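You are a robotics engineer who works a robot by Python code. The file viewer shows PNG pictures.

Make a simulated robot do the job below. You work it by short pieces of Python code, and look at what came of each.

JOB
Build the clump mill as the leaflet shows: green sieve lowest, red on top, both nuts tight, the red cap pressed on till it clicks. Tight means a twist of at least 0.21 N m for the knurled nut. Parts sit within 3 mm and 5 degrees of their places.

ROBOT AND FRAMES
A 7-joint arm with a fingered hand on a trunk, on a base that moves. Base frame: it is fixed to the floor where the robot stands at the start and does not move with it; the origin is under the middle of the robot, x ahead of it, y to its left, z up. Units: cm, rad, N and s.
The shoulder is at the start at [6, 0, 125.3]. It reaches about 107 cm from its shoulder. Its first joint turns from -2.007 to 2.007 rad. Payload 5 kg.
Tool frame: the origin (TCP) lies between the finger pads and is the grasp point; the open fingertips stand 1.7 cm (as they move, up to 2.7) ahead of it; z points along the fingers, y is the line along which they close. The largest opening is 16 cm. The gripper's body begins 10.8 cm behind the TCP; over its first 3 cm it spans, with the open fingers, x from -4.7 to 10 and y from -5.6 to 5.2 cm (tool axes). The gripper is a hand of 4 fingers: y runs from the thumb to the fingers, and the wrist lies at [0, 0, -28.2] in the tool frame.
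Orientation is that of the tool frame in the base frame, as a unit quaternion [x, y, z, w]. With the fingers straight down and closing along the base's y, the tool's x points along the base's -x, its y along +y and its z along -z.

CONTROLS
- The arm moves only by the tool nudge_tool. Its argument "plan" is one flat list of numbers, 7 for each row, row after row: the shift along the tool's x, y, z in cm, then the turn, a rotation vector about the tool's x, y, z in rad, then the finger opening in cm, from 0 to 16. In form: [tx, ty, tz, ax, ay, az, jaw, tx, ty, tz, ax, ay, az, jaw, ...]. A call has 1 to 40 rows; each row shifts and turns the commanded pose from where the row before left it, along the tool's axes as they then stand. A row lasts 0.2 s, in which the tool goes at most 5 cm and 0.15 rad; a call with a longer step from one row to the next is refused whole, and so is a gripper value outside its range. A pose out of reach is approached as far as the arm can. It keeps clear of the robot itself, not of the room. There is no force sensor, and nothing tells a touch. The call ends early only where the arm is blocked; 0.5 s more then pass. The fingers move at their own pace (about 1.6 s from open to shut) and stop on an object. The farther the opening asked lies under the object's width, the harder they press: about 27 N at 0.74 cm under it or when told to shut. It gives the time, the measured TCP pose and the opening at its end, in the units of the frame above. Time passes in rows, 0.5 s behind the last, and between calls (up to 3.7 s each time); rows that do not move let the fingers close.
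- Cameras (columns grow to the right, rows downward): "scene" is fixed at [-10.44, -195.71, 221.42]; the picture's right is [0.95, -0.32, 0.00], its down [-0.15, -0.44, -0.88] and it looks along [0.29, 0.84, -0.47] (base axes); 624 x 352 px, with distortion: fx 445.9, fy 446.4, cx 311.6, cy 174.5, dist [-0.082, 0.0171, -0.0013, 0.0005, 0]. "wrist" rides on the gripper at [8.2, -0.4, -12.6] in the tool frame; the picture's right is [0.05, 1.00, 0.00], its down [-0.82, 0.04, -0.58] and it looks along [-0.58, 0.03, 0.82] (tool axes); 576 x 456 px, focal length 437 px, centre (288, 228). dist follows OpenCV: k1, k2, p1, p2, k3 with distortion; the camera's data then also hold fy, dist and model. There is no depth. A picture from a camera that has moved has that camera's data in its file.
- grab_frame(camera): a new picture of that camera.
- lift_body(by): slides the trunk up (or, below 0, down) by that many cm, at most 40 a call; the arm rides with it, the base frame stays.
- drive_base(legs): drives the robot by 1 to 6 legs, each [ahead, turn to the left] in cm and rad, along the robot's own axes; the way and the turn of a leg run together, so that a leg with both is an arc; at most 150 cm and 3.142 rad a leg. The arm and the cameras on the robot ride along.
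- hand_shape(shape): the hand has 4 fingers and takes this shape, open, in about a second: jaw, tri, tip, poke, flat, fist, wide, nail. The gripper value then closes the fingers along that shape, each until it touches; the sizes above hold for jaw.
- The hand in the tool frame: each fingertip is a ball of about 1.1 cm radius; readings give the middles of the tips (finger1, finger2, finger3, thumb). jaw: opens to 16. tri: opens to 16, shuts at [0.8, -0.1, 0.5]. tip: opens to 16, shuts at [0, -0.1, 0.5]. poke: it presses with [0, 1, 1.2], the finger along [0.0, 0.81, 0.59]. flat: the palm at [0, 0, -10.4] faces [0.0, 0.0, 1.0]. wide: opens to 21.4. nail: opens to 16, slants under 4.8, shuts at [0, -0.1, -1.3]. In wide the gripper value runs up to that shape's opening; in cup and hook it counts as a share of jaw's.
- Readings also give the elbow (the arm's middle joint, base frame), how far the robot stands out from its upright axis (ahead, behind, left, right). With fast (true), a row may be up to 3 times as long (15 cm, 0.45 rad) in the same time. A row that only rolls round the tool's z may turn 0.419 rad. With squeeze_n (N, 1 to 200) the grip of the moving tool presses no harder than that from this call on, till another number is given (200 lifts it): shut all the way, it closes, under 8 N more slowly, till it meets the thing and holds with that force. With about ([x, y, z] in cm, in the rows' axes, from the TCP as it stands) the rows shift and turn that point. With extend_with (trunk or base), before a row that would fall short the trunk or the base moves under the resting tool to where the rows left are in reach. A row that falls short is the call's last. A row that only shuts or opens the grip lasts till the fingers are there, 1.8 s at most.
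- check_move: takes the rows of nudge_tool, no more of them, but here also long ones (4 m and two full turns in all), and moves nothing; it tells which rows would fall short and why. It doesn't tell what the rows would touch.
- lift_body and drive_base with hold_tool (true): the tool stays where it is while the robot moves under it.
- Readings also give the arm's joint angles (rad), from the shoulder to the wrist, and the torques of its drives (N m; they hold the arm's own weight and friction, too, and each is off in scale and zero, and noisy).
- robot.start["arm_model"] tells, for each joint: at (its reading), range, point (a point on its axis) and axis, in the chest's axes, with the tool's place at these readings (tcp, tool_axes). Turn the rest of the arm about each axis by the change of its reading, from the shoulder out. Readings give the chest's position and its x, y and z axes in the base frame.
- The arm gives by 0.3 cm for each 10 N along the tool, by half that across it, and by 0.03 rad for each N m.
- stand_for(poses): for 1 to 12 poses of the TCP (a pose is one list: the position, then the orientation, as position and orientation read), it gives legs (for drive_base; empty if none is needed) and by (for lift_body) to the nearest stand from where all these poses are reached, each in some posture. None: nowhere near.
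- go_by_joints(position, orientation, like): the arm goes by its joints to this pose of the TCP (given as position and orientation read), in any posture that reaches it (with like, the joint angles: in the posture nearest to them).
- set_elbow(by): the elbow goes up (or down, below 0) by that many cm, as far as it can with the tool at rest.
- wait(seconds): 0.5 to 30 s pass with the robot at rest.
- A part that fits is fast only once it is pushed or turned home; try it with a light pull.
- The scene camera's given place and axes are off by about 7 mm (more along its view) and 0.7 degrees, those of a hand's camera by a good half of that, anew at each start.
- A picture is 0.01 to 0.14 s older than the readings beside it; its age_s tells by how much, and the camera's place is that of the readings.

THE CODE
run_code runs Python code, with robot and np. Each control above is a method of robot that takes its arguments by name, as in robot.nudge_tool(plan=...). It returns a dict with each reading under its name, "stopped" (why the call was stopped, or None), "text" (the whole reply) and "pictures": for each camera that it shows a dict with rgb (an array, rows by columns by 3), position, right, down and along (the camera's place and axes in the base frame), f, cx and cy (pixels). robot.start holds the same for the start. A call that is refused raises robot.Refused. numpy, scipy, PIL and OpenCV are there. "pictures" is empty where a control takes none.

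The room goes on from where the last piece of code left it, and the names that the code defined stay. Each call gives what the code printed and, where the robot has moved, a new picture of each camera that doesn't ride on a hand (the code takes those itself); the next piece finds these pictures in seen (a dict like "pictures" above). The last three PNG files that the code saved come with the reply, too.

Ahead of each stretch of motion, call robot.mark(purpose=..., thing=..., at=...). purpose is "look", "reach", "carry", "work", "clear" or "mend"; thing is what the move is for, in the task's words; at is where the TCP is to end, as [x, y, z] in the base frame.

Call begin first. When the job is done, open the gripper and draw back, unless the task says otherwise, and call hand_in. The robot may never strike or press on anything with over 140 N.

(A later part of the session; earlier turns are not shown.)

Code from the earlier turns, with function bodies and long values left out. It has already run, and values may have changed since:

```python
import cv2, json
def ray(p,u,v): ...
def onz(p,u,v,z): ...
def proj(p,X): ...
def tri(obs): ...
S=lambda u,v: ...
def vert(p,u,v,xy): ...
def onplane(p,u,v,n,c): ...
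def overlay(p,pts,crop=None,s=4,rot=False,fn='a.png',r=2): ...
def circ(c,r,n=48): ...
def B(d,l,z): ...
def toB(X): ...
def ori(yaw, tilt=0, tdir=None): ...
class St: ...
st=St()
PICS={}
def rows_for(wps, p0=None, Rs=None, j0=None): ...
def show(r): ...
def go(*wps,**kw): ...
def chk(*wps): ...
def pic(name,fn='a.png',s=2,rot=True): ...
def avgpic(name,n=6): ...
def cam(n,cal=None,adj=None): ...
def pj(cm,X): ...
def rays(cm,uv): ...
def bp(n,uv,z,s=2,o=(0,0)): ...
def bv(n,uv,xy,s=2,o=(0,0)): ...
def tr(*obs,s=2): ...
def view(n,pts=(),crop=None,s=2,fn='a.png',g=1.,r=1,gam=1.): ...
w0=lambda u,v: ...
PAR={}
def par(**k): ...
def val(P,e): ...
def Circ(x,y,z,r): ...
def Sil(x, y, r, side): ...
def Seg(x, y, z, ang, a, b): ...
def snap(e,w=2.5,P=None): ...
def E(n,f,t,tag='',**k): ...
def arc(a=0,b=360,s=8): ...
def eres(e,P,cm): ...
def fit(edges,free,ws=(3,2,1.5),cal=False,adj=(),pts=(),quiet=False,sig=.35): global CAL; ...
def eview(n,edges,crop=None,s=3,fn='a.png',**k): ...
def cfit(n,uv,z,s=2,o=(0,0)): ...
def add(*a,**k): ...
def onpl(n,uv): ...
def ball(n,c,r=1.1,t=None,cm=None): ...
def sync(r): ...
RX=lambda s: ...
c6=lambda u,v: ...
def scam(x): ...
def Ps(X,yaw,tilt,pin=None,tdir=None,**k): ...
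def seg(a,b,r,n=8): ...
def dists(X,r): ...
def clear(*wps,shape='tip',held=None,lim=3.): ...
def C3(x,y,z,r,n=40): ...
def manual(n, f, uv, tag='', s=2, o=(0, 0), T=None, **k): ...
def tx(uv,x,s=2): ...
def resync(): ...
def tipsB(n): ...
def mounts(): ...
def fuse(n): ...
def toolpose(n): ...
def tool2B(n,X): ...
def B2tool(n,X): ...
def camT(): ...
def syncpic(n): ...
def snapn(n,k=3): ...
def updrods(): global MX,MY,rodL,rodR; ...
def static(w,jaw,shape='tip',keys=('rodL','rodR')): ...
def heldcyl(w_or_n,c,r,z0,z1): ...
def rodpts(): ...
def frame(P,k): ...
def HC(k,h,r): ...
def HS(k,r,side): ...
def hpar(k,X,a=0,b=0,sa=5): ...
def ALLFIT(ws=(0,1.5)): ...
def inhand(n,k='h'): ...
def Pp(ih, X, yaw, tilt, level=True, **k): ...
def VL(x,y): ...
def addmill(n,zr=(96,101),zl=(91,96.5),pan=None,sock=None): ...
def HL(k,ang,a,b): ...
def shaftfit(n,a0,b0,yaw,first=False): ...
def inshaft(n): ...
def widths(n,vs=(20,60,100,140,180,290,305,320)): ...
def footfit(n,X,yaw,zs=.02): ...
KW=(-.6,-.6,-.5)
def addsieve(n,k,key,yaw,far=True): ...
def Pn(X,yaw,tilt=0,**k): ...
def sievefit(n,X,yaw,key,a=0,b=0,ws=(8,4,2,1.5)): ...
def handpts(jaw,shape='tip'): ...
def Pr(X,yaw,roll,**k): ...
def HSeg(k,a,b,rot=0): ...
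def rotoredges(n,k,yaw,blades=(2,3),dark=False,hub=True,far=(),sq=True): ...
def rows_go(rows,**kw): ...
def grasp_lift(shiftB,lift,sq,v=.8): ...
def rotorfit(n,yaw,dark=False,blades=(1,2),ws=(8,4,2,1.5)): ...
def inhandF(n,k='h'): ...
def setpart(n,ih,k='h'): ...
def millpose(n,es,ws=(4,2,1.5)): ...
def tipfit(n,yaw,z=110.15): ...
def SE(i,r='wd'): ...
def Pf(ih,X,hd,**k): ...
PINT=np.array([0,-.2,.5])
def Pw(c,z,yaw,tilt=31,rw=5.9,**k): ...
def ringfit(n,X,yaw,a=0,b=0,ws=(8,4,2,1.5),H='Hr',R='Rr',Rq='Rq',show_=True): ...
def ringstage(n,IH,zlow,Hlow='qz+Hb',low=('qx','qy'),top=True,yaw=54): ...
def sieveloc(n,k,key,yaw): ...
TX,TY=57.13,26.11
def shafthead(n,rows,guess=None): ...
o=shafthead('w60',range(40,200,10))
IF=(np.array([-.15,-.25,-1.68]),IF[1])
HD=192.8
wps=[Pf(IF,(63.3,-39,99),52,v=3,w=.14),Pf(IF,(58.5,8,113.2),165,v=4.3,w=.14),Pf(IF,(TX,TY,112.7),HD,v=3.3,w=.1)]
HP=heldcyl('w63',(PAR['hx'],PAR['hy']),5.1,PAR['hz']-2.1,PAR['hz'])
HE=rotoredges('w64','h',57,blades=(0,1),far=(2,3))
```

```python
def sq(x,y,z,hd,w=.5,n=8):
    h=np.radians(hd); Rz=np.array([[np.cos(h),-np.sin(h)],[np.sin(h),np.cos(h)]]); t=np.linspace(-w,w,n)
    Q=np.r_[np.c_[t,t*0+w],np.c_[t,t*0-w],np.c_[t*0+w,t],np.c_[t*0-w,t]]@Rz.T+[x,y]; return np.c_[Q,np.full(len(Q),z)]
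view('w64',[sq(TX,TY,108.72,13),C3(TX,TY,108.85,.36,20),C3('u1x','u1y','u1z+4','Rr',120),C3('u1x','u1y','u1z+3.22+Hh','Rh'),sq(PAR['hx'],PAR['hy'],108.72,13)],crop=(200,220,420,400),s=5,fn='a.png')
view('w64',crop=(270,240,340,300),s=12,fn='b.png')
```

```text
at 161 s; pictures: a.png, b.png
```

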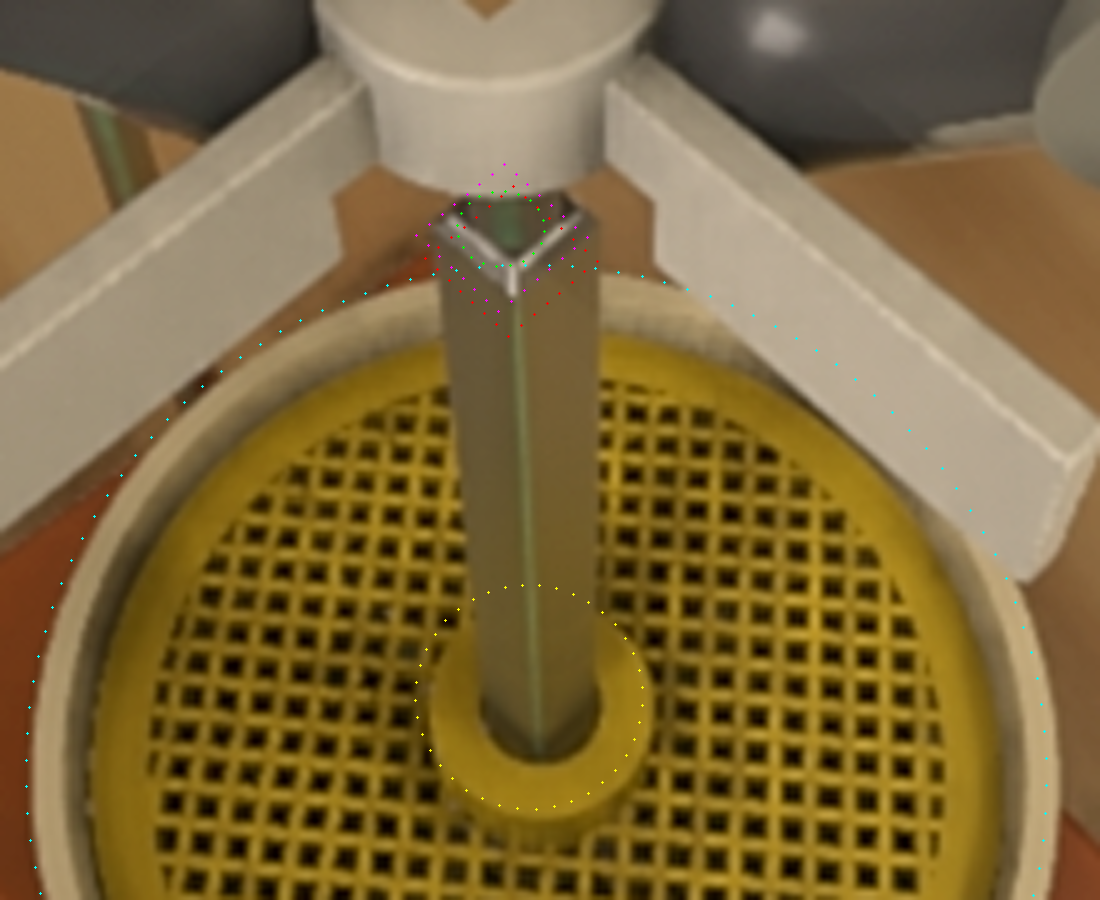

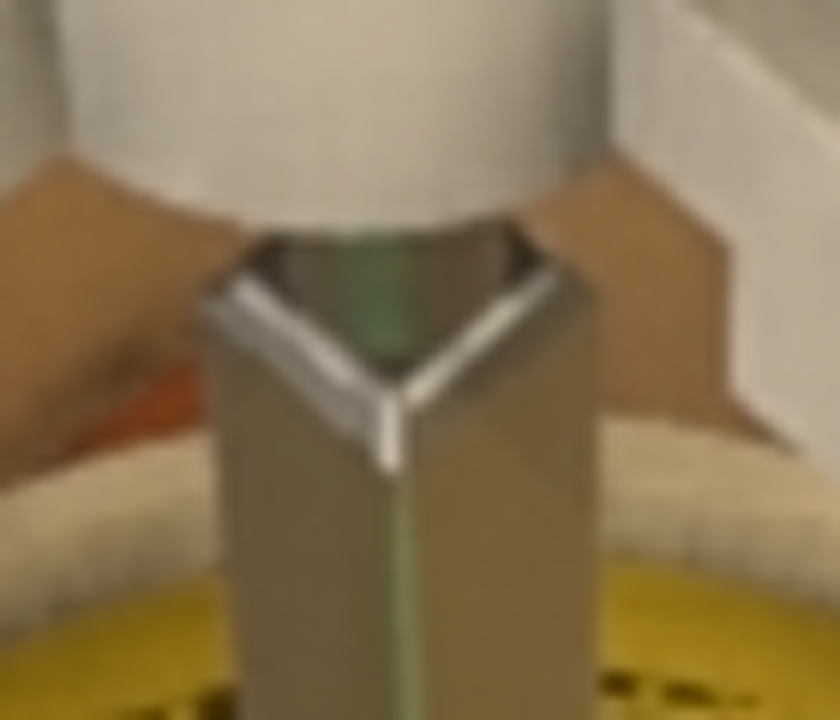

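```python
OX,OY=TX+.13,TY+.2
r=go(Pf(IF,(OX,OY,111.7),HD,v=.6))
snapn('w65'); setpart('w65',IF)
print({k:round(PAR[k],2) for k in 'hx hy hz ha hb hw'.split()})
view('w65',[sq(PAR['hx'],PAR['hy'],108.72,13),C3('u1x','u1y','u1z+4','Rr',120),C3('u1x','u1y','u1z+3.22+Hh','Rh')],crop=(200,200,420,400),s=5,fn='a.png')
```

```text
t 161.9 pos [ 41.62  46.82 110.16] B [ 56.84  26.34 110.16] err [-0.05 -0.05  0.13] rerr [ 0.13 -0.36  0.13] grip 2.01 elbowB [ 31.02  -3.18 142.35] stopped None
   q [-1.0, 0.59, -0.08, 1.185, -0.4, 1.642, -2.278] tau [-0.03, -39.7, -0.96, -8.91, 0.3, -0.06, 0.0] chest [16.84, -16.15, 112.33]
[array([ 41.5 ,  38.43, 122.56]), array([ 41.5 ,  38.43, 122.56])] 2.7567515432098766
{'hx': 57.17, 'hy': 26.27, 'hz': 111.79, 'ha': -0.02, 'hb': -0.36, 'hw': -167.05}
at 162 s; pictures: scene, a.png
```

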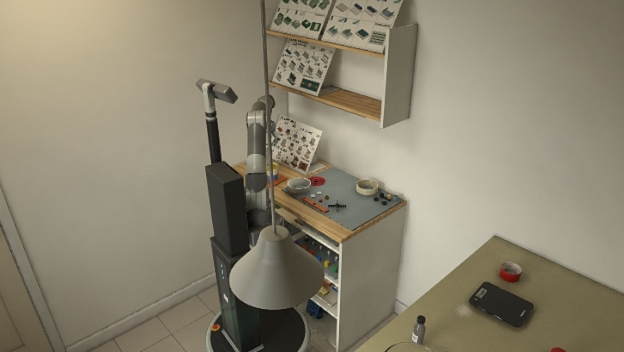

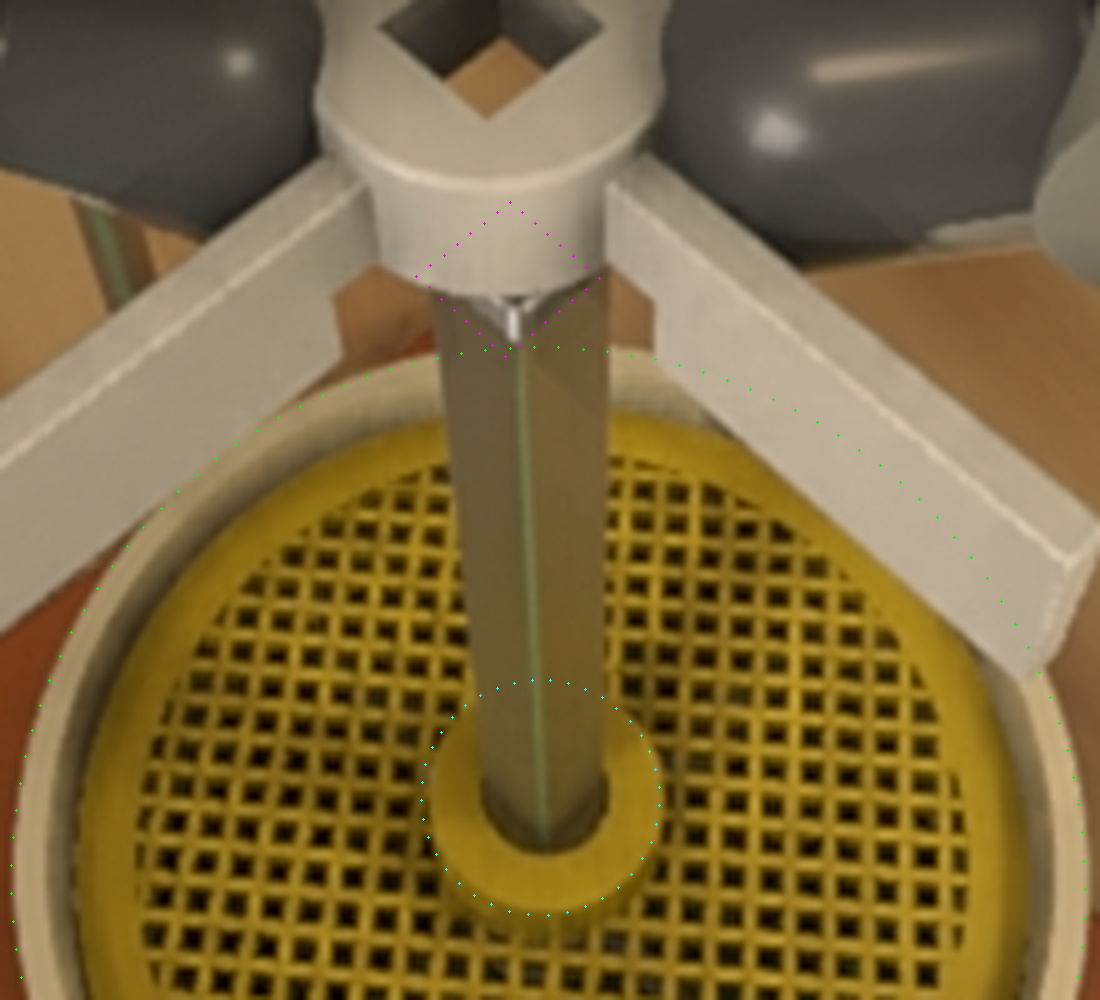

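```python
OX+=.08;OY-=.02
r=go(Pf(IF,(OX,OY,110.5),HD,v=.3))
snapn('w66'); setpart('w66',IF)
print({k:round(PAR[k],2) for k in 'hx hy hz ha hb hw'.split()})
HE=rotoredges('w66','h',57,blades=(0,1),far=(2,3))
eview('w66',HE,crop=(170,130,430,350),s=4)
```

```text
t 163.4 pos [ 41.66  46.66 108.86] B [ 56.81  26.18 108.86] err [-0.09 -0.22  0.03] rerr [ 0.13 -0.36  0.13] grip 2.01 elbowB [ 31.18  -3.49 142.09] stopped None
   q [-0.995, 0.592, -0.077, 1.211, -0.386, 1.604, -2.265] tau [0.11, -38.95, -0.72, -9.22, 0.22, 0.11, -0.06] chest [16.84, -16.15, 112.33]
[array([ 41.69,  38.36, 121.28]), array([ 41.69,  38.36, 121.28])] 1.0849361903021442
{'hx': 57.23, 'hy': 26.12, 'hz': 110.49, 'ha': -0.05, 'hb': -0.36, 'hw': -167.02}
at 163 s; pictures: scene, a.png
```

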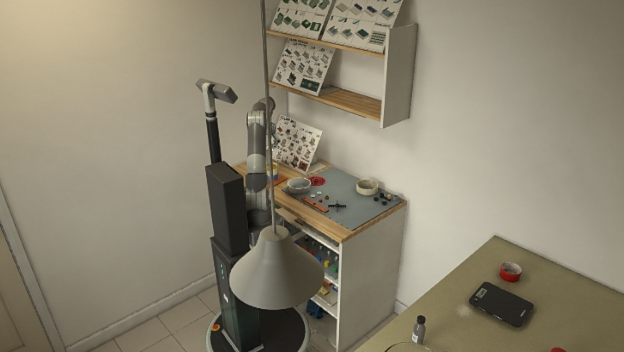

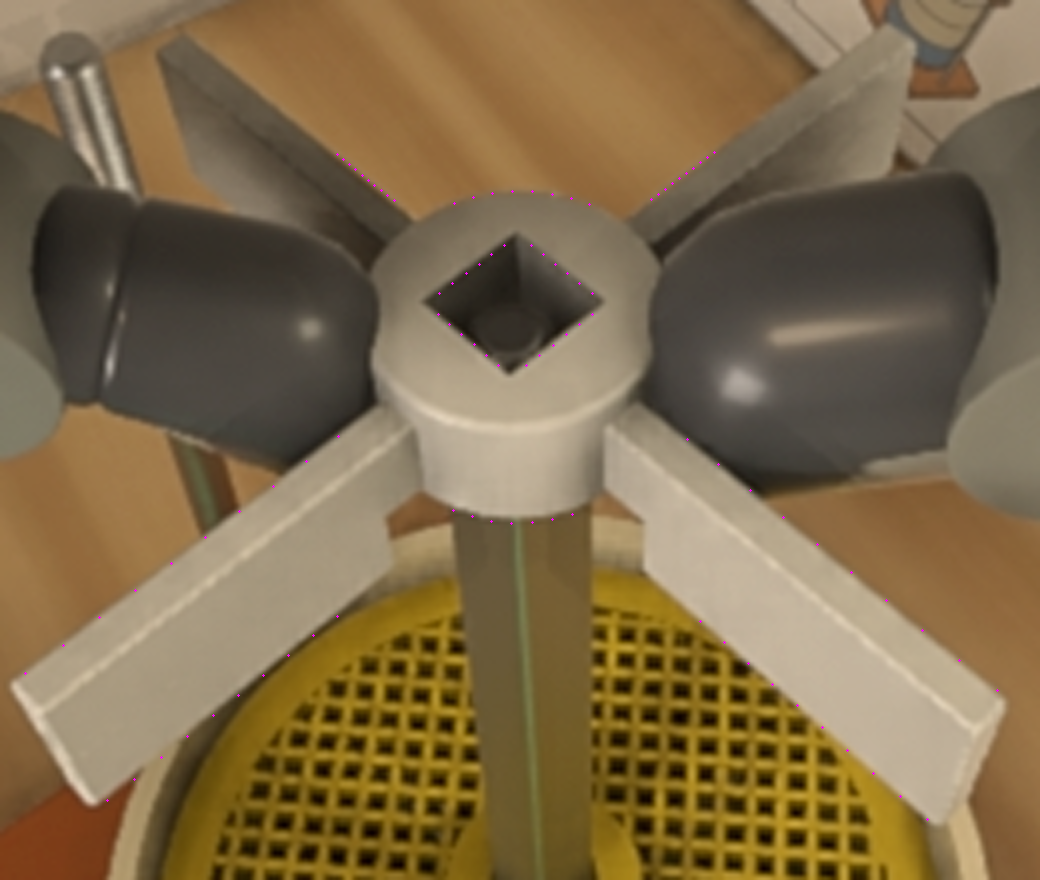

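```python
OX-=.04;OY+=.03
r=go(Pf(IF,(OX,OY,109.3),HD,v=.3))
snapn('w67'); setpart('w67',IF)
print({k:round(PAR[k],2) for k in 'hx hy hz ha hb hw'.split()})
HE=rotoredges('w67','h',57,blades=(0,1),far=(2,3))
eview('w67',HE,crop=(170,130,430,350),s=4)
```

```text
t 164.9 pos [ 41.57  46.68 107.67] B [ 56.74  26.23 107.67] err [-0.13 -0.21  0.04] rerr [ 0.13 -0.36  0.13] grip 2.01 elbowB [ 31.1   -3.27 142.3 ] stopped None
   q [-0.995, 0.597, -0.072, 1.232, -0.372, 1.569, -2.25] tau [0.26, -38.6, -0.51, -9.36, 0.25, 0.1, -0.01] chest [16.84, -16.16, 112.33]
[array([ 41.51,  38.27, 120.12]), array([ 41.51,  38.27, 120.12])] 4.5753025503573745
{'hx': 57.1, 'hy': 26.14, 'hz': 109.32, 'ha': -0.01, 'hb': -0.38, 'hw': -167.04}
at 165 s; pictures: scene, a.png
```

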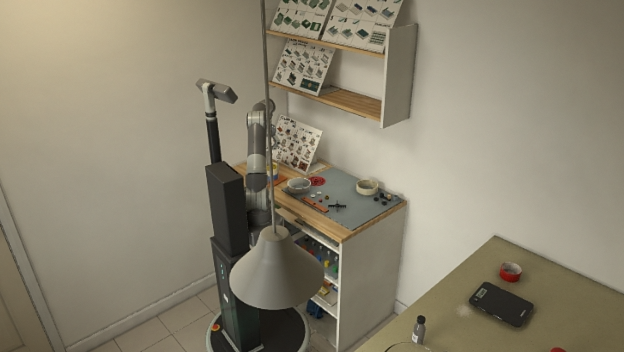

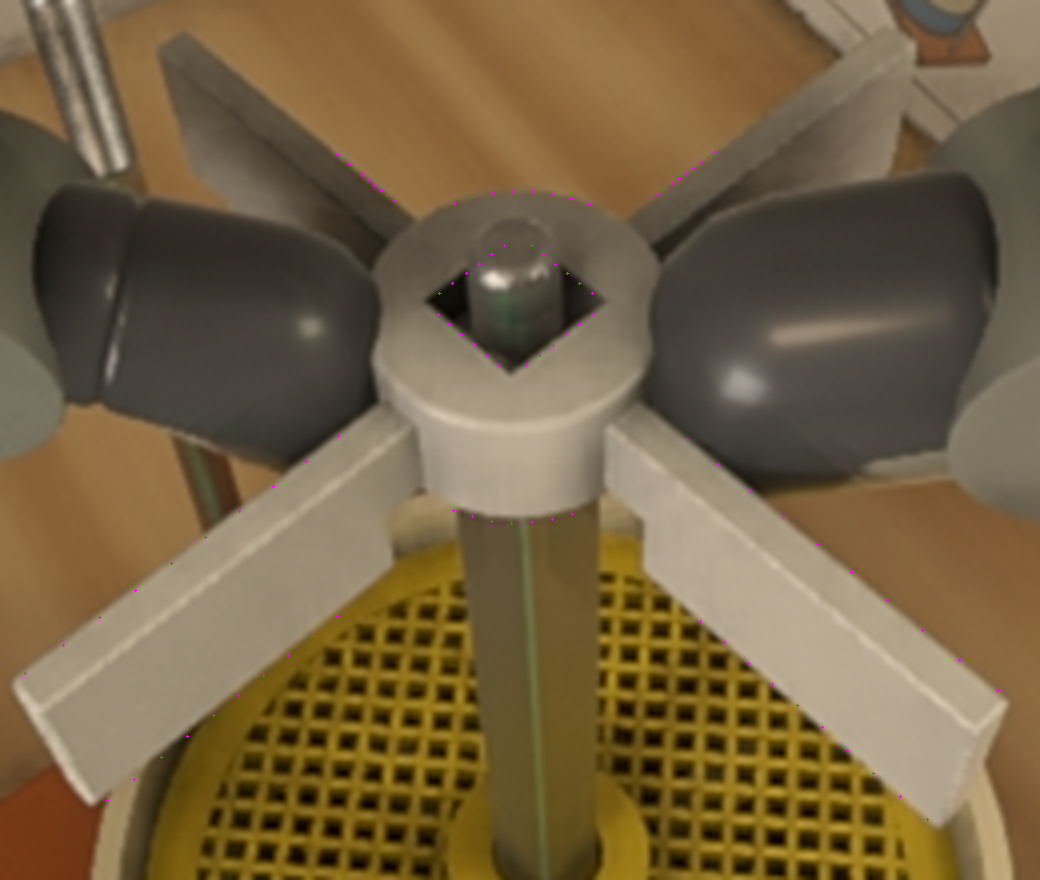

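```python
w=Pf(IF,(OX+.03,OY,101.85),188,v=1.3); print(toB(w['p']),static(w,2.5,'nailheld'),static(w,3.6,'nail'))
r=go(w)
snapn('w68'); setpart('w68',IF)
print({k:round(PAR[k],2) for k in 'hx hy hz ha hb hw'.split()})
HE=rotoredges('w68','h',53,blades=(0,1),far=(2,3))
eview('w68',HE,s=2)
```

```text
[ 56.98  26.41 100.18] {'rodL': 1.31, 'rodR': 3.72} {'rodL': 1.72, 'rodR': 3.72}
t 166.5 pos [ 41.73  46.74 100.24] B [ 56.91  26.22 100.24] err [ 0.01 -0.2   0.06] rerr [-0.16 -0.31  0.3 ] grip 2.01 elbowB [ 31.75  -1.78 140.79] stopped None
   q [-1.009, 0.651, -0.094, 1.34, -0.274, 1.367, -2.119] tau [0.48, -39.21, -0.81, -8.97, 0.38, -0.06, 0.05] chest [16.84, -16.14, 112.33]
[array([ 40.88,  38.37, 112.75]), array([ 40.88,  38.37, 112.75])] 2.012029676332034
{'hx': 57.19, 'hy': 26.11, 'hz': 101.9, 'ha': -0.28, 'hb': -0.22, 'hw': -171.62}
at 167 s; pictures: scene, a.png
```

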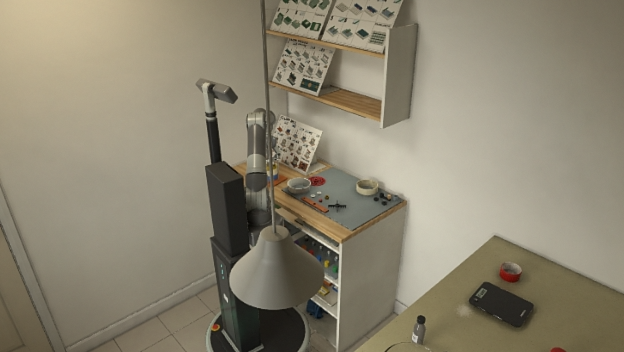

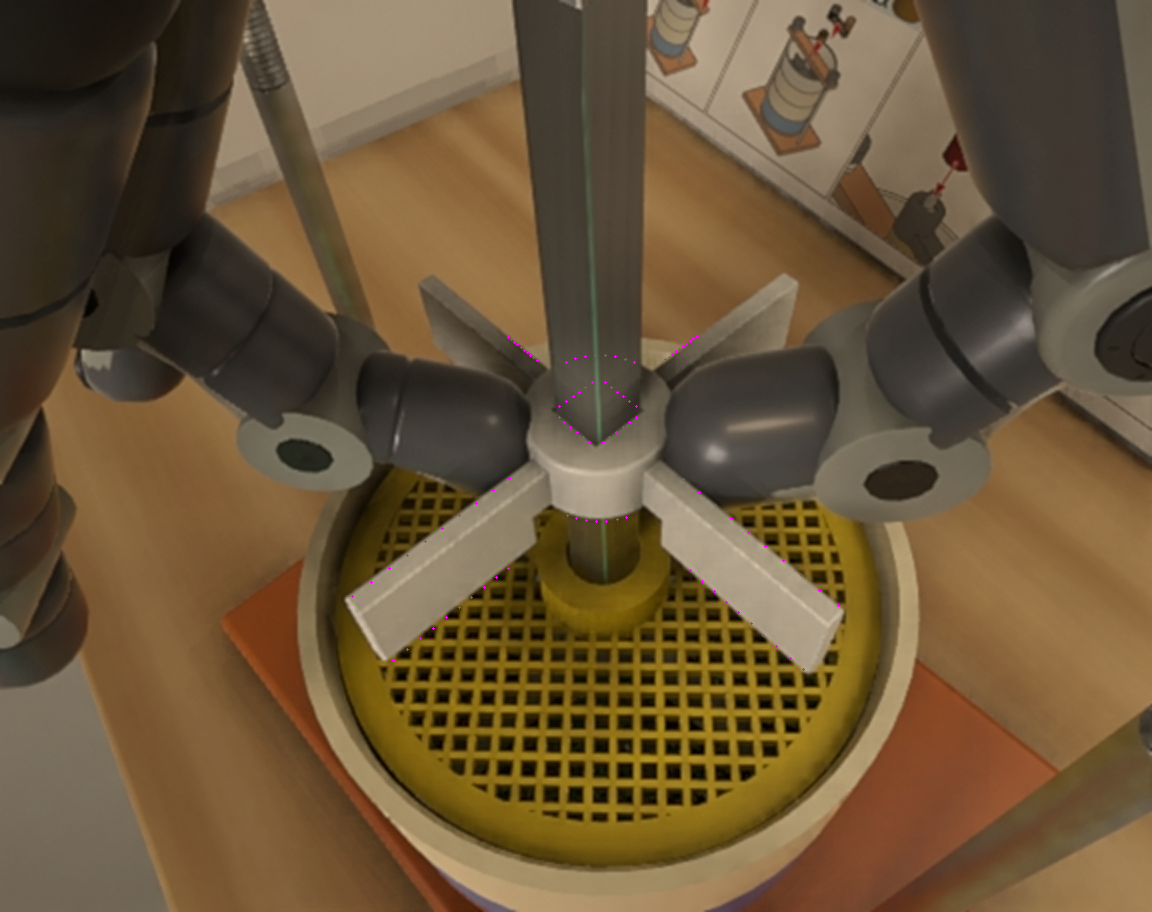

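```python
robot.mark(purpose='clear',thing='second white rotor',at=[float(x) for x in st.p])
r=go(dict(jaw=3.7,n=1),dict(n=2))
snapn('w69')
par(Cx=(57.15,.3),Cy=(26.13,.3),Cz=(98.9,.5),Ca=(0,.5),Cb=(0,.5),Cw=(188,4))
RE=rotoredges('w69','C',53,blades=(0,1),far=(),sq=False,hub=False)+[E('w69',HC('C','-ht','Rt'),arc(53+155,53+205,8),'hubbot',key=KW)]
eview('w69',RE,s=2)
```

```text
t 168.3 pos [ 41.73  46.75 100.25] B [ 56.91  26.23 100.25] err [ 0.01 -0.19  0.07] rerr [-0.09 -0.4   0.3 ] grip 3.67 elbowB [ 31.75  -1.78 140.79] stopped None
   q [-1.009, 0.649, -0.094, 1.34, -0.272, 1.367, -2.119] tau [0.13, -39.85, -1.16, -9.02, 0.26, 0.01, 0.02] chest [16.84, -16.14, 112.33]
[array([ 40.88,  38.36, 112.76]), array([ 40.88,  38.36, 112.76])] 3.5187329942332686
at 168 s; pictures: scene, a.png
```

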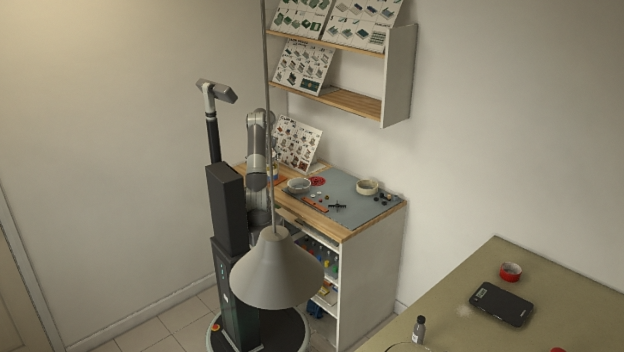

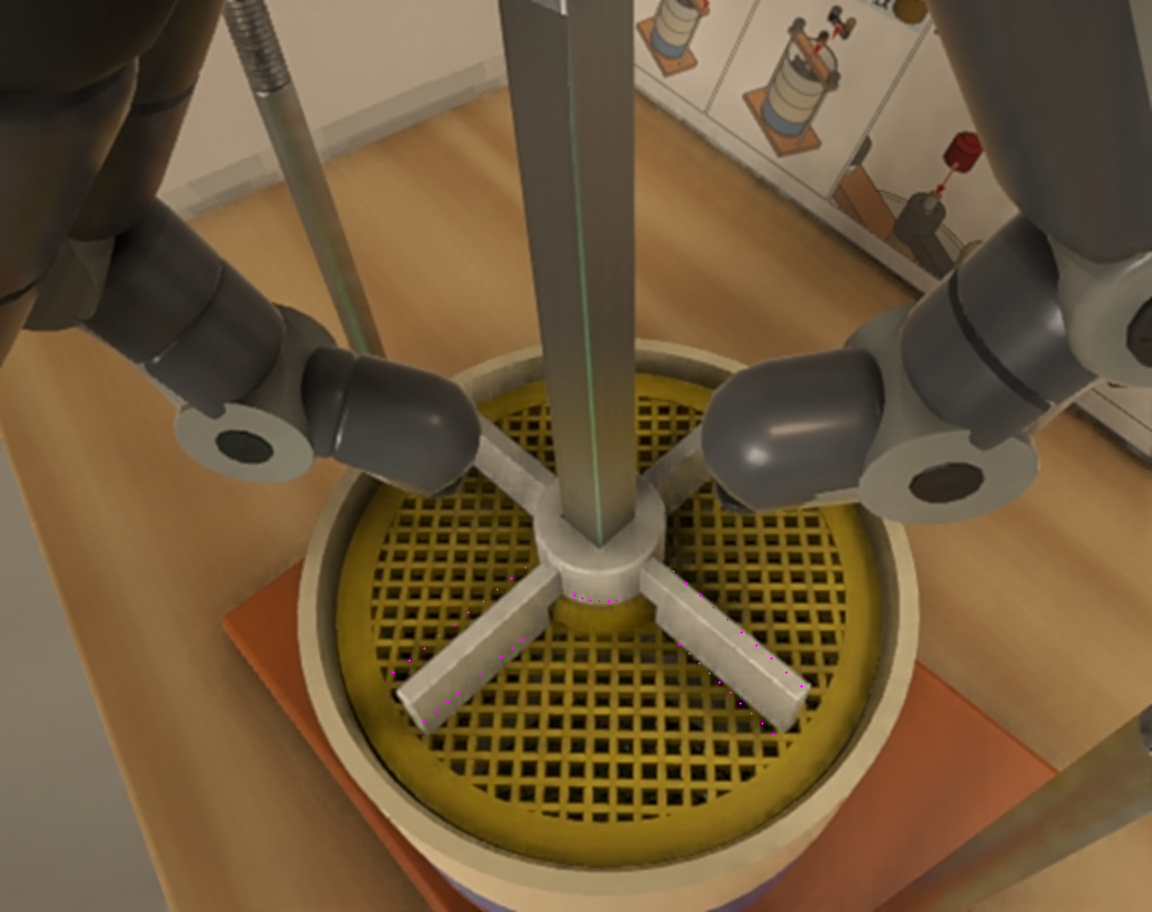

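```python
for n in('w45','w46','w47','w48','w49','w50','w51'): print(n,PICS[n].get('tips')[[1,3]].tolist() if 'tips' in PICS[n] else None, toolpose(n)[0])
view('w46',s=1,fn='a.png'); view('w47',s=1,fn='b.png'); view('w49',s=1,fn='c.png')
```

```text
w45 [[0.04, 9.03, 0.71], [0.03, -8.67, 0.52]] [87.83 -6.06 97.86]
w46 [[-0.01, 2.64, 0.61], [-0.03, -4.19, 0.44]] [89.23 -5.98 91.67]
w47 [[0.0, 0.93, 0.56], [0.01, -1.58, 0.25]] [89.33 -5.98 94.02]
w48 [[0.0, 0.93, 0.56], [0.01, -1.58, 0.25]] [52.06 29.78 98.7 ]
w49 [[0.0, 0.93, 0.56], [0.01, -1.58, 0.25]] [52.06 29.81 96.09]
w50 [[0.0, 0.93, 0.56], [0.01, -1.58, 0.25]] [52.04 29.59 95.53]
w51 [[0.0, 9.01, 0.67], [0.02, -8.9, 0.6]] [ 46.81  19.85 109.6 ]
at 168 s; pictures: a.png, b.png, c.png
```

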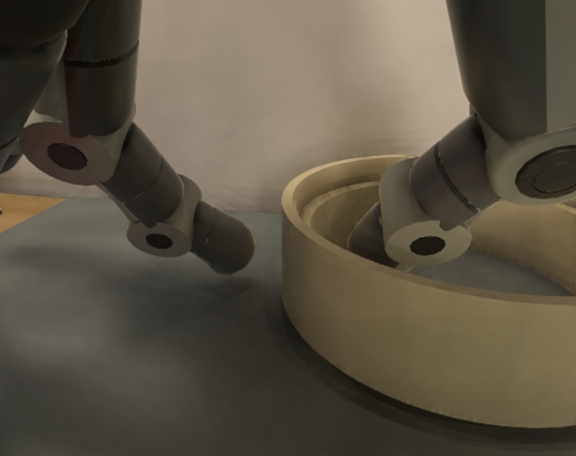

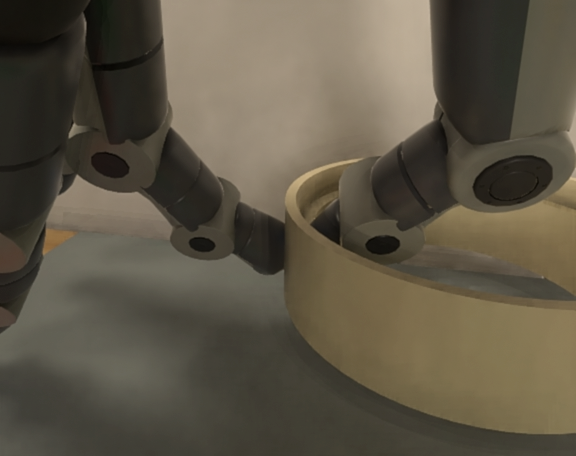

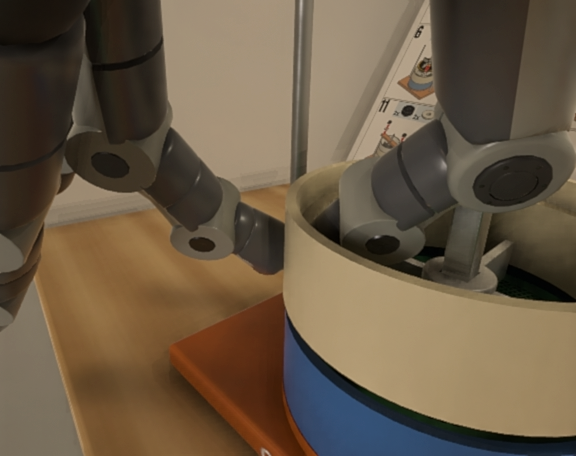

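```python
c=toB(st.p); C2=(PAR['r2x'],PAR['r2y'])
hov=Pw((C2[0]-1.0,C2[1]-.2),97.4,10,rw=5.85,v=3.5)
wps=[dict(p=B(c[0],c[1],113),v=3.3,blend=.5,jaw=3.8), Pr((63,12,112),40,1,v=4.3), hov]
hov['v']=4.3
clear(*wps,shape='nail')
print(toB(hov['p']))
```

```text
18 rows, reach 70.2 {'shaft': (1.1, 0), 'shelf': (2.8, 12)} every row is in reach

[ 88.46 -20.7   97.83]
at 168 s; pictures: scene
```

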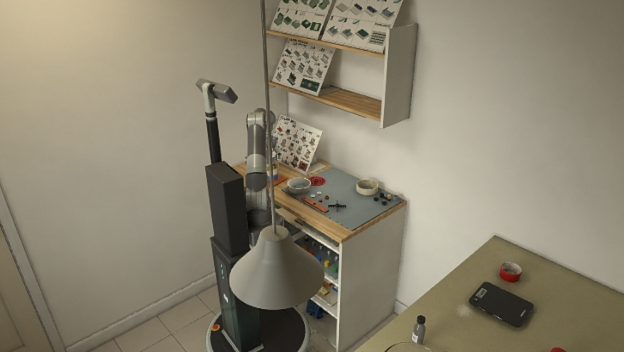

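```python
r=go(dict(p=B(c[0],c[1],113),v=3.4))
robot.mark(purpose='reach',thing='second beige ring',at=[float(x) for x in Pw(C2,91.3,10,rw=5.85)['p']])
r=robot.hand_shape(shape='tip'); st.jaw=16; st.r=r
wps=[Ps((62,12,112),42,8,v=4.3,jaw=11),Ps((74,-9,103.5),22,24,v=4.3,jaw=4.4),hov]
clear(*wps,shape='tip')
r=go(*wps)
snapn('w70')
n='w70'
par(r2x=(PAR['r2x'],1),r2y=(PAR['r2y'],1))
es=[E(n,Circ('r2x','r2y','zm+Hr','Rr'),arc(30,110,5),'top'),E(n,Circ('r2x','r2y','zm+hf','Rr'),arc(120,215,5),'bot'),E(n,Circ('r2x','r2y','zm+Hr','Rq'),arc(130,215,5),'q')]
eview(n,es,s=2)
```

```text
t 169.6 pos [ 41.68  46.84 113.05] B [ 56.9   26.34 113.05] err [-0.04 -0.1   0.05] rerr [-0.09 -0.4   0.3 ] grip 3.67 elbowB [ 30.4   -3.13 142.51] stopped None
   q [-1.019, 0.583, -0.119, 1.121, -0.419, 1.735, -2.248] tau [0.39, -39.15, -1.11, -9.57, 0.23, 0.14, -0.03] chest [16.86, -16.15, 112.33]
15 rows, reach 67.9 {'shaft': (1.8, 2)} every row is in reach

t 174.7 pos [89.53 16.3  98.09] B [ 88.6  -20.75  98.09] err [0.16 0.01 0.26] rerr [-0.03 -0.16  0.26] grip 4.29 elbowB [ 39.95 -19.09 141.98] stopped None
   q [-0.272, 0.613, -0.244, 1.593, 0.401, 0.534, -2.316] tau [-0.02, -38.72, -2.44, -8.67, 0.53, -0.65, 0.04] chest [16.85, -16.17, 112.34]
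[array([ 78.5 ,   8.42, 104.67]), array([ 78.5 ,   8.42, 104.67])] 3.605043605831709
at 175 s; pictures: scene, a.png
```

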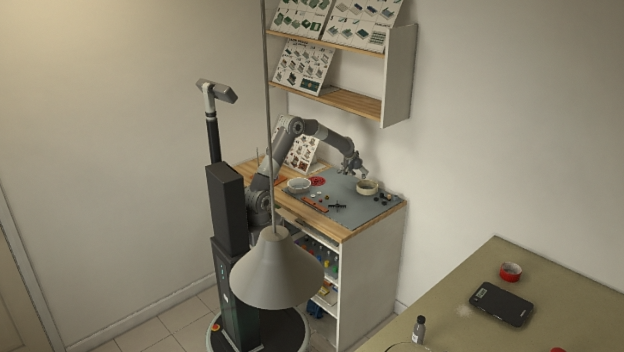

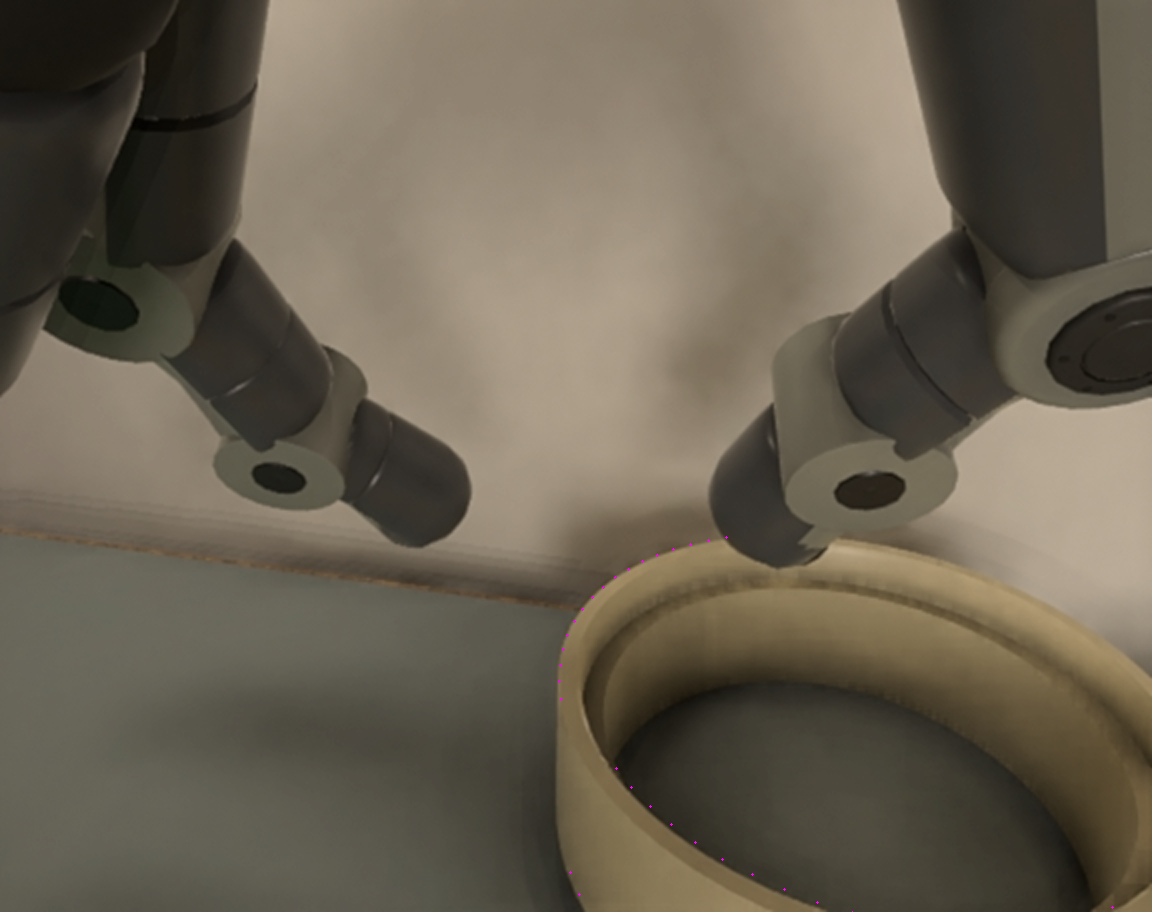

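```python
es+=[E(n,Circ('r2x','r2y','zm+Hr','Rr'),arc(-30,10,5),'top2')]
fit(es,'r2x r2y',ws=(5,3,1.5))
C2=(PAR['r2x'],PAR['r2y'])
r=go(Pw((C2[0]-.1,C2[1]),91.3,10,rw=5.85,v=2))
snapn('w71'); n='w71'
es=[E(n,Circ('r2x','r2y','zm+Hr','Rr'),arc(38,105,5),'top'),E(n,Circ('r2x','r2y','zm+hf','Rr'),arc(122,205,5),'bot'),E(n,Circ('r2x','r2y','zm+Hr','Rq'),arc(125,200,5),'q'),E(n,Sil('r2x','r2y','Rr',1),np.arange(89.8,92.6,.3),'sil')]
fit(es,'r2x r2y',ws=(6,3,1.5))
eview(n,es,s=2)
X=tool2B(n,PINT); d=X[:2]-[PAR['r2x'],PAR['r2y']]; print(X,np.linalg.norm(d),np.degrees(np.arctan2(d[1],d[0])),tipsB(n))
```

```text
r2x=90.660(0.01) r2y=-26.381(0.01)
w70/top:17/17,0.13 w70/bot:2/20,0.34 w70/q:8/18,0.07 w70/top2:8/9,0.11
t 176.2 pos [90.15 16.83 92.  ] B [ 89.38 -20.51  92.  ] err [0.14 0.01 0.27] rerr [-0.18 -0.24  0.47] grip 4.29 elbowB [ 43.17 -19.85 139.16] stopped None
   q [-0.232, 0.712, -0.183, 1.593, 0.501, 0.417, -2.363] tau [0.27, -41.32, -1.75, -8.56, 0.55, -0.62, -0.02] chest [16.86, -16.17, 112.4]
[array([79.21,  8.91, 98.47]), array([79.21,  8.91, 98.47])] 0.8344145955165692
r2x=90.819(0.00) r2y=-26.471(0.00)
w71/top:14/14,0.07 w71/bot:17/17,0.14 w71/q:14/16,0.26 w71/sil:10/10,0.10
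[ 89.68 -20.65  91.54] 5.92966797178937 101.10815644941478 [[ 83.83  -8.95  91.53]
 [ 89.16 -17.28  91.42]
 [ 88.85  -7.86  94.65]
 [ 90.26 -23.9   91.56]]
at 176 s; pictures: scene, a.png
```

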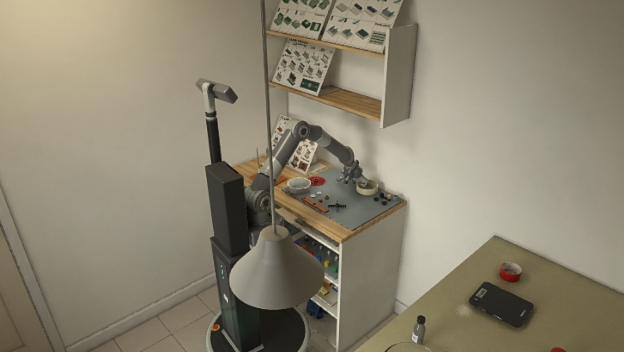

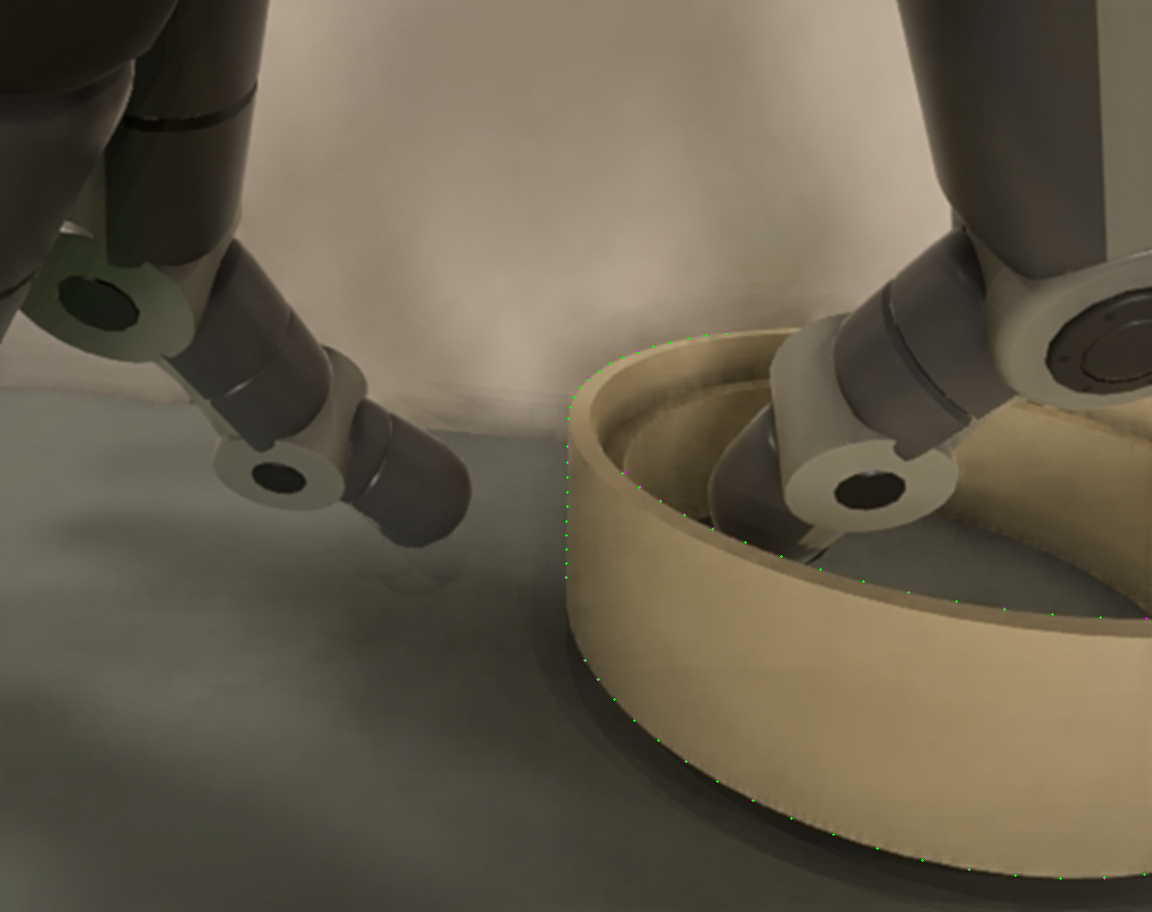

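```python
r=grasp_lift((.08,-.07,-.28),2.4,26)
snapn('w72')
HE=ringfit('w72',(PAR['r2x'],PAR['r2y'],PAR['zm']+2.3),10)
eview('w72',HE,s=2)
IH=inhand('w72'); print(IH)
```

```text
t 179.2 pos [90.2  16.84 94.27] B [ 89.43 -20.52  94.27] err [0.08 0.05 0.42] rerr [-0.03 -0.16  0.26] grip 0.39 elbowB [ 42.17 -19.5  140.02] stopped None
   q [-0.246, 0.682, -0.206, 1.583, 0.464, 0.464, -2.344] tau [-0.29, -40.78, -2.49, -9.12, 0.42, -0.75, 0.0] chest [16.87, -16.15, 112.39]
[[2.96, 10.36, 0.16], [-0.06, 1.04, 0.61], [-3.0, 10.06, 0.17], [-0.03, -1.52, 0.32]]
[array([ 79.26,   8.96, 100.65]), array([ 79.26,   8.96, 100.65])] 3.8647736963937622
hx=90.651(0.01) hy=-26.397(0.01) hz=91.374(0.02) ha=0.694(0.10) hb=0.799(0.07)
w72/top:5/14,0.67 w72/q:14/16,0.11 w72/bot:16/17,0.17 w72/sil:9/10,0.35
(array([ 1.36, -6.01,  2.49]), array([-0.53, -0.02, -0.85]))
at 179 s; pictures: scene, a.png
```

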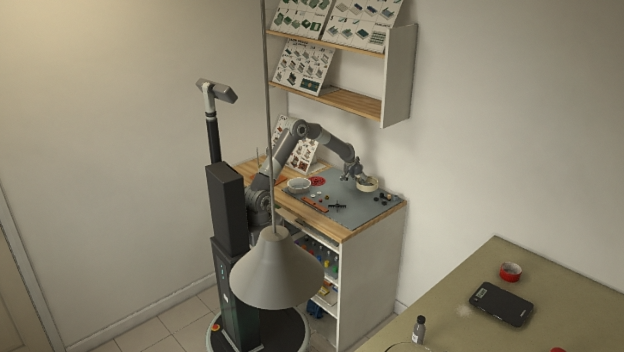

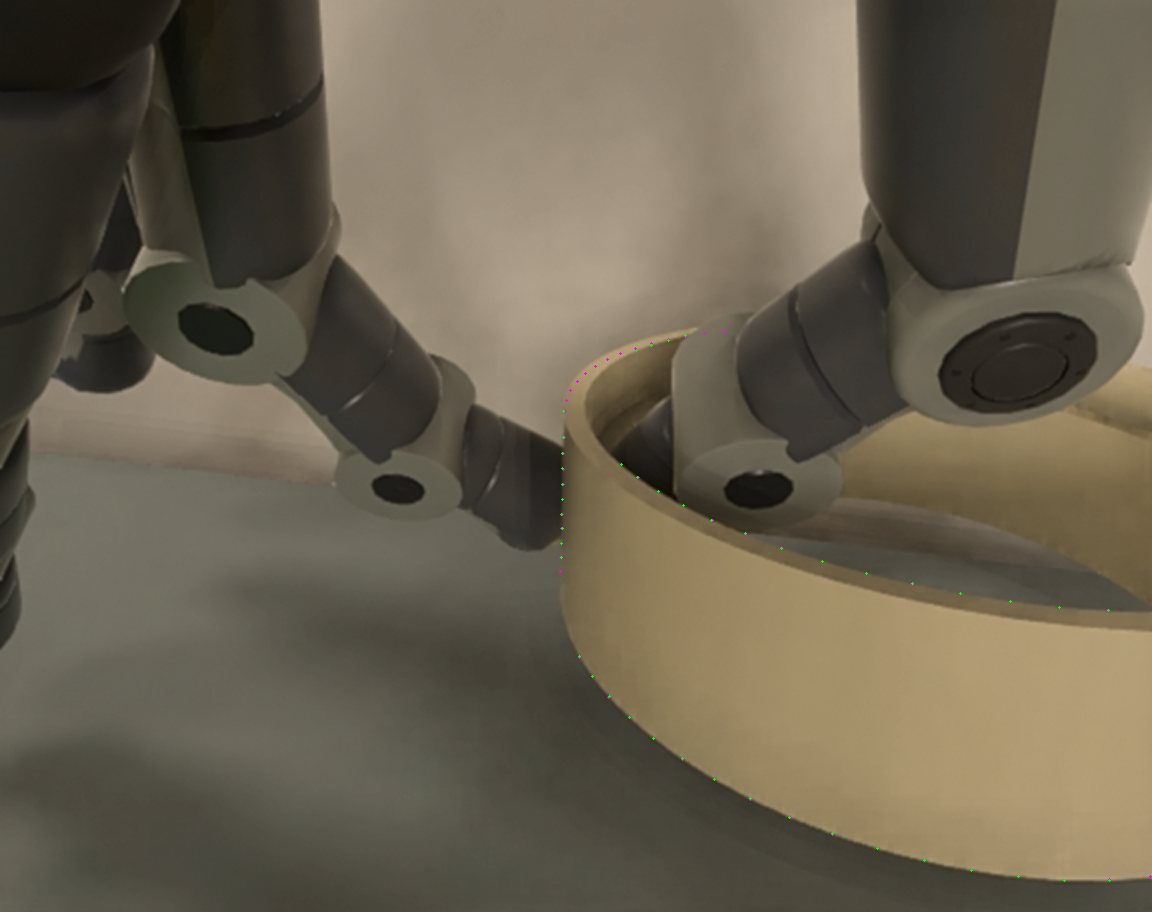

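```python
def ringfit2(n,X,yaw,a=0,b=0,ws=(6,4,2,1.5),H='Hr',R='Rr',Rq='Rq',a0=42):
    fr=hpar('h',X,a,b)
    HE=[E(n,HC('h',H,R),arc(yaw+a0,yaw+100,4),'top',key=(-.3,0,.9),thr=1.0),E(n,HC('h',H,Rq),arc(yaw+115,yaw+190,5),'q'),E(n,HC('h','hf','Rr'),arc(yaw+112,yaw+195,5),'bot'),E(n,HS('h','Rr',1),np.arange(.8,3.6,.3),'sil')]
    fit(HE,fr,ws=ws); return HE
HE=ringfit2('w72',(PAR['hx'],PAR['hy'],PAR['hz']),10,0,0)
eview('w72',HE,crop=(250,140,576,456),s=3)
IH=inhand('w72'); print(IH)
```

```text
hx=91.176(0.02) hy=-26.302(0.01) hz=91.120(0.02) ha=0.361(0.15) hb=-0.903(0.07)
w72/top:10/15,0.38 w72/q:10/16,0.51 w72/bot:12/17,0.35 w72/sil:9/10,0.18
(array([ 1.03, -6.01,  2.99]), array([-0.5 , -0.01, -0.86]))
at 179 s; pictures: a.png
```

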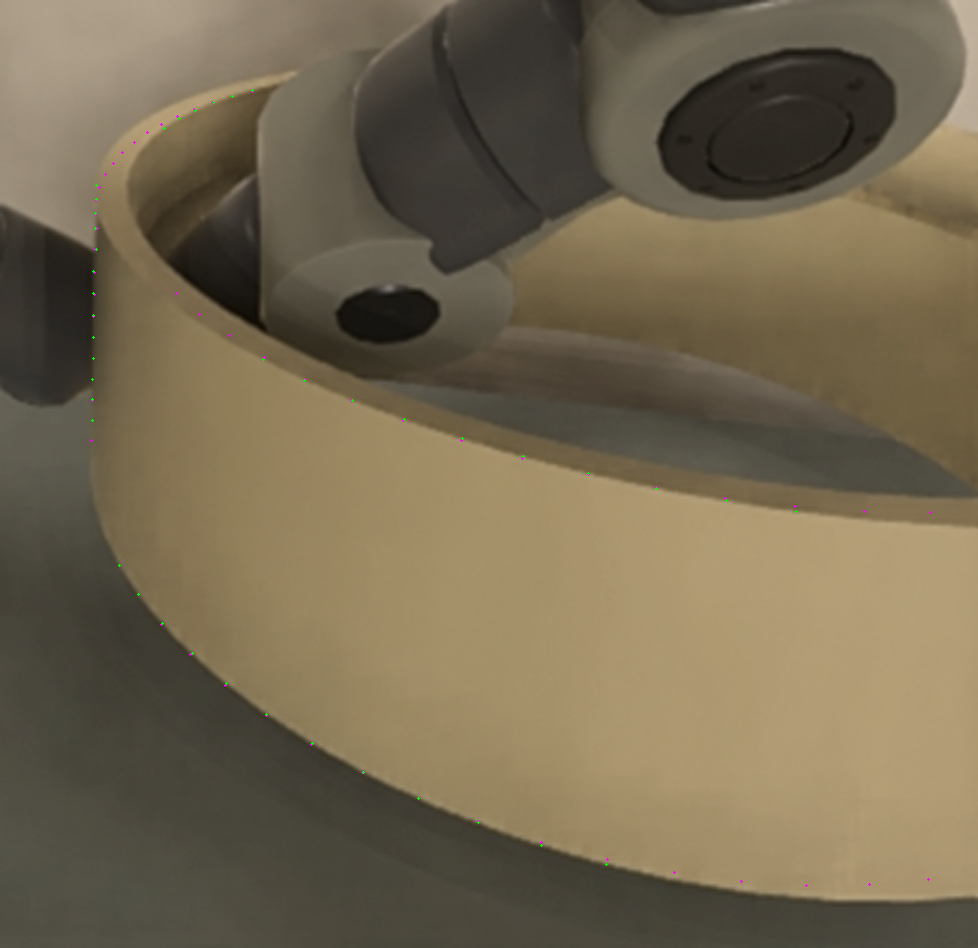

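```python
def ringfit2(n,X,yaw,a=0,b=0,ws=(4,3,2,1.5),H='Hr',R='Rr',Rq='Rq',a0=42):
    fr=hpar('h',X,a,b)
    HE=[E(n,HC('h',H,R),arc(yaw+a0,yaw+88,4),'top',key=(0,0,1),thr=.8),E(n,HC('h',H,R),arc(yaw+125,yaw+190,5),'topn',key=(.6,.6,.4),thr=.8),E(n,HC('h',H,Rq),arc(yaw+115,yaw+190,5),'q'),E(n,HC('h','hf','Rr'),arc(yaw+112,yaw+195,5),'bot'),E(n,HS('h','Rr',1),np.arange(.8,2.8,.25),'sil')]
    fit(HE,fr,ws=ws); return HE
HE=ringfit2('w72',(90.70,-26.39,91.37),10,0.6,0.2,ws=(3,2,1.5))
eview('w72',HE,crop=(250,140,576,456),s=3)
IH=inhand('w72'); print(IH)
```

```text
hx=90.645(0.01) hy=-26.395(0.01) hz=91.343(0.01) ha=0.805(0.09) hb=1.114(0.06)
w72/top:9/12,0.53 w72/topn:12/14,0.40 w72/q:14/16,0.47 w72/bot:16/17,0.14 w72/sil:7/8,0.24
(array([ 1.38, -6.01,  2.52]), array([-0.53, -0.02, -0.85]))
at 179 s; pictures: a.png
```

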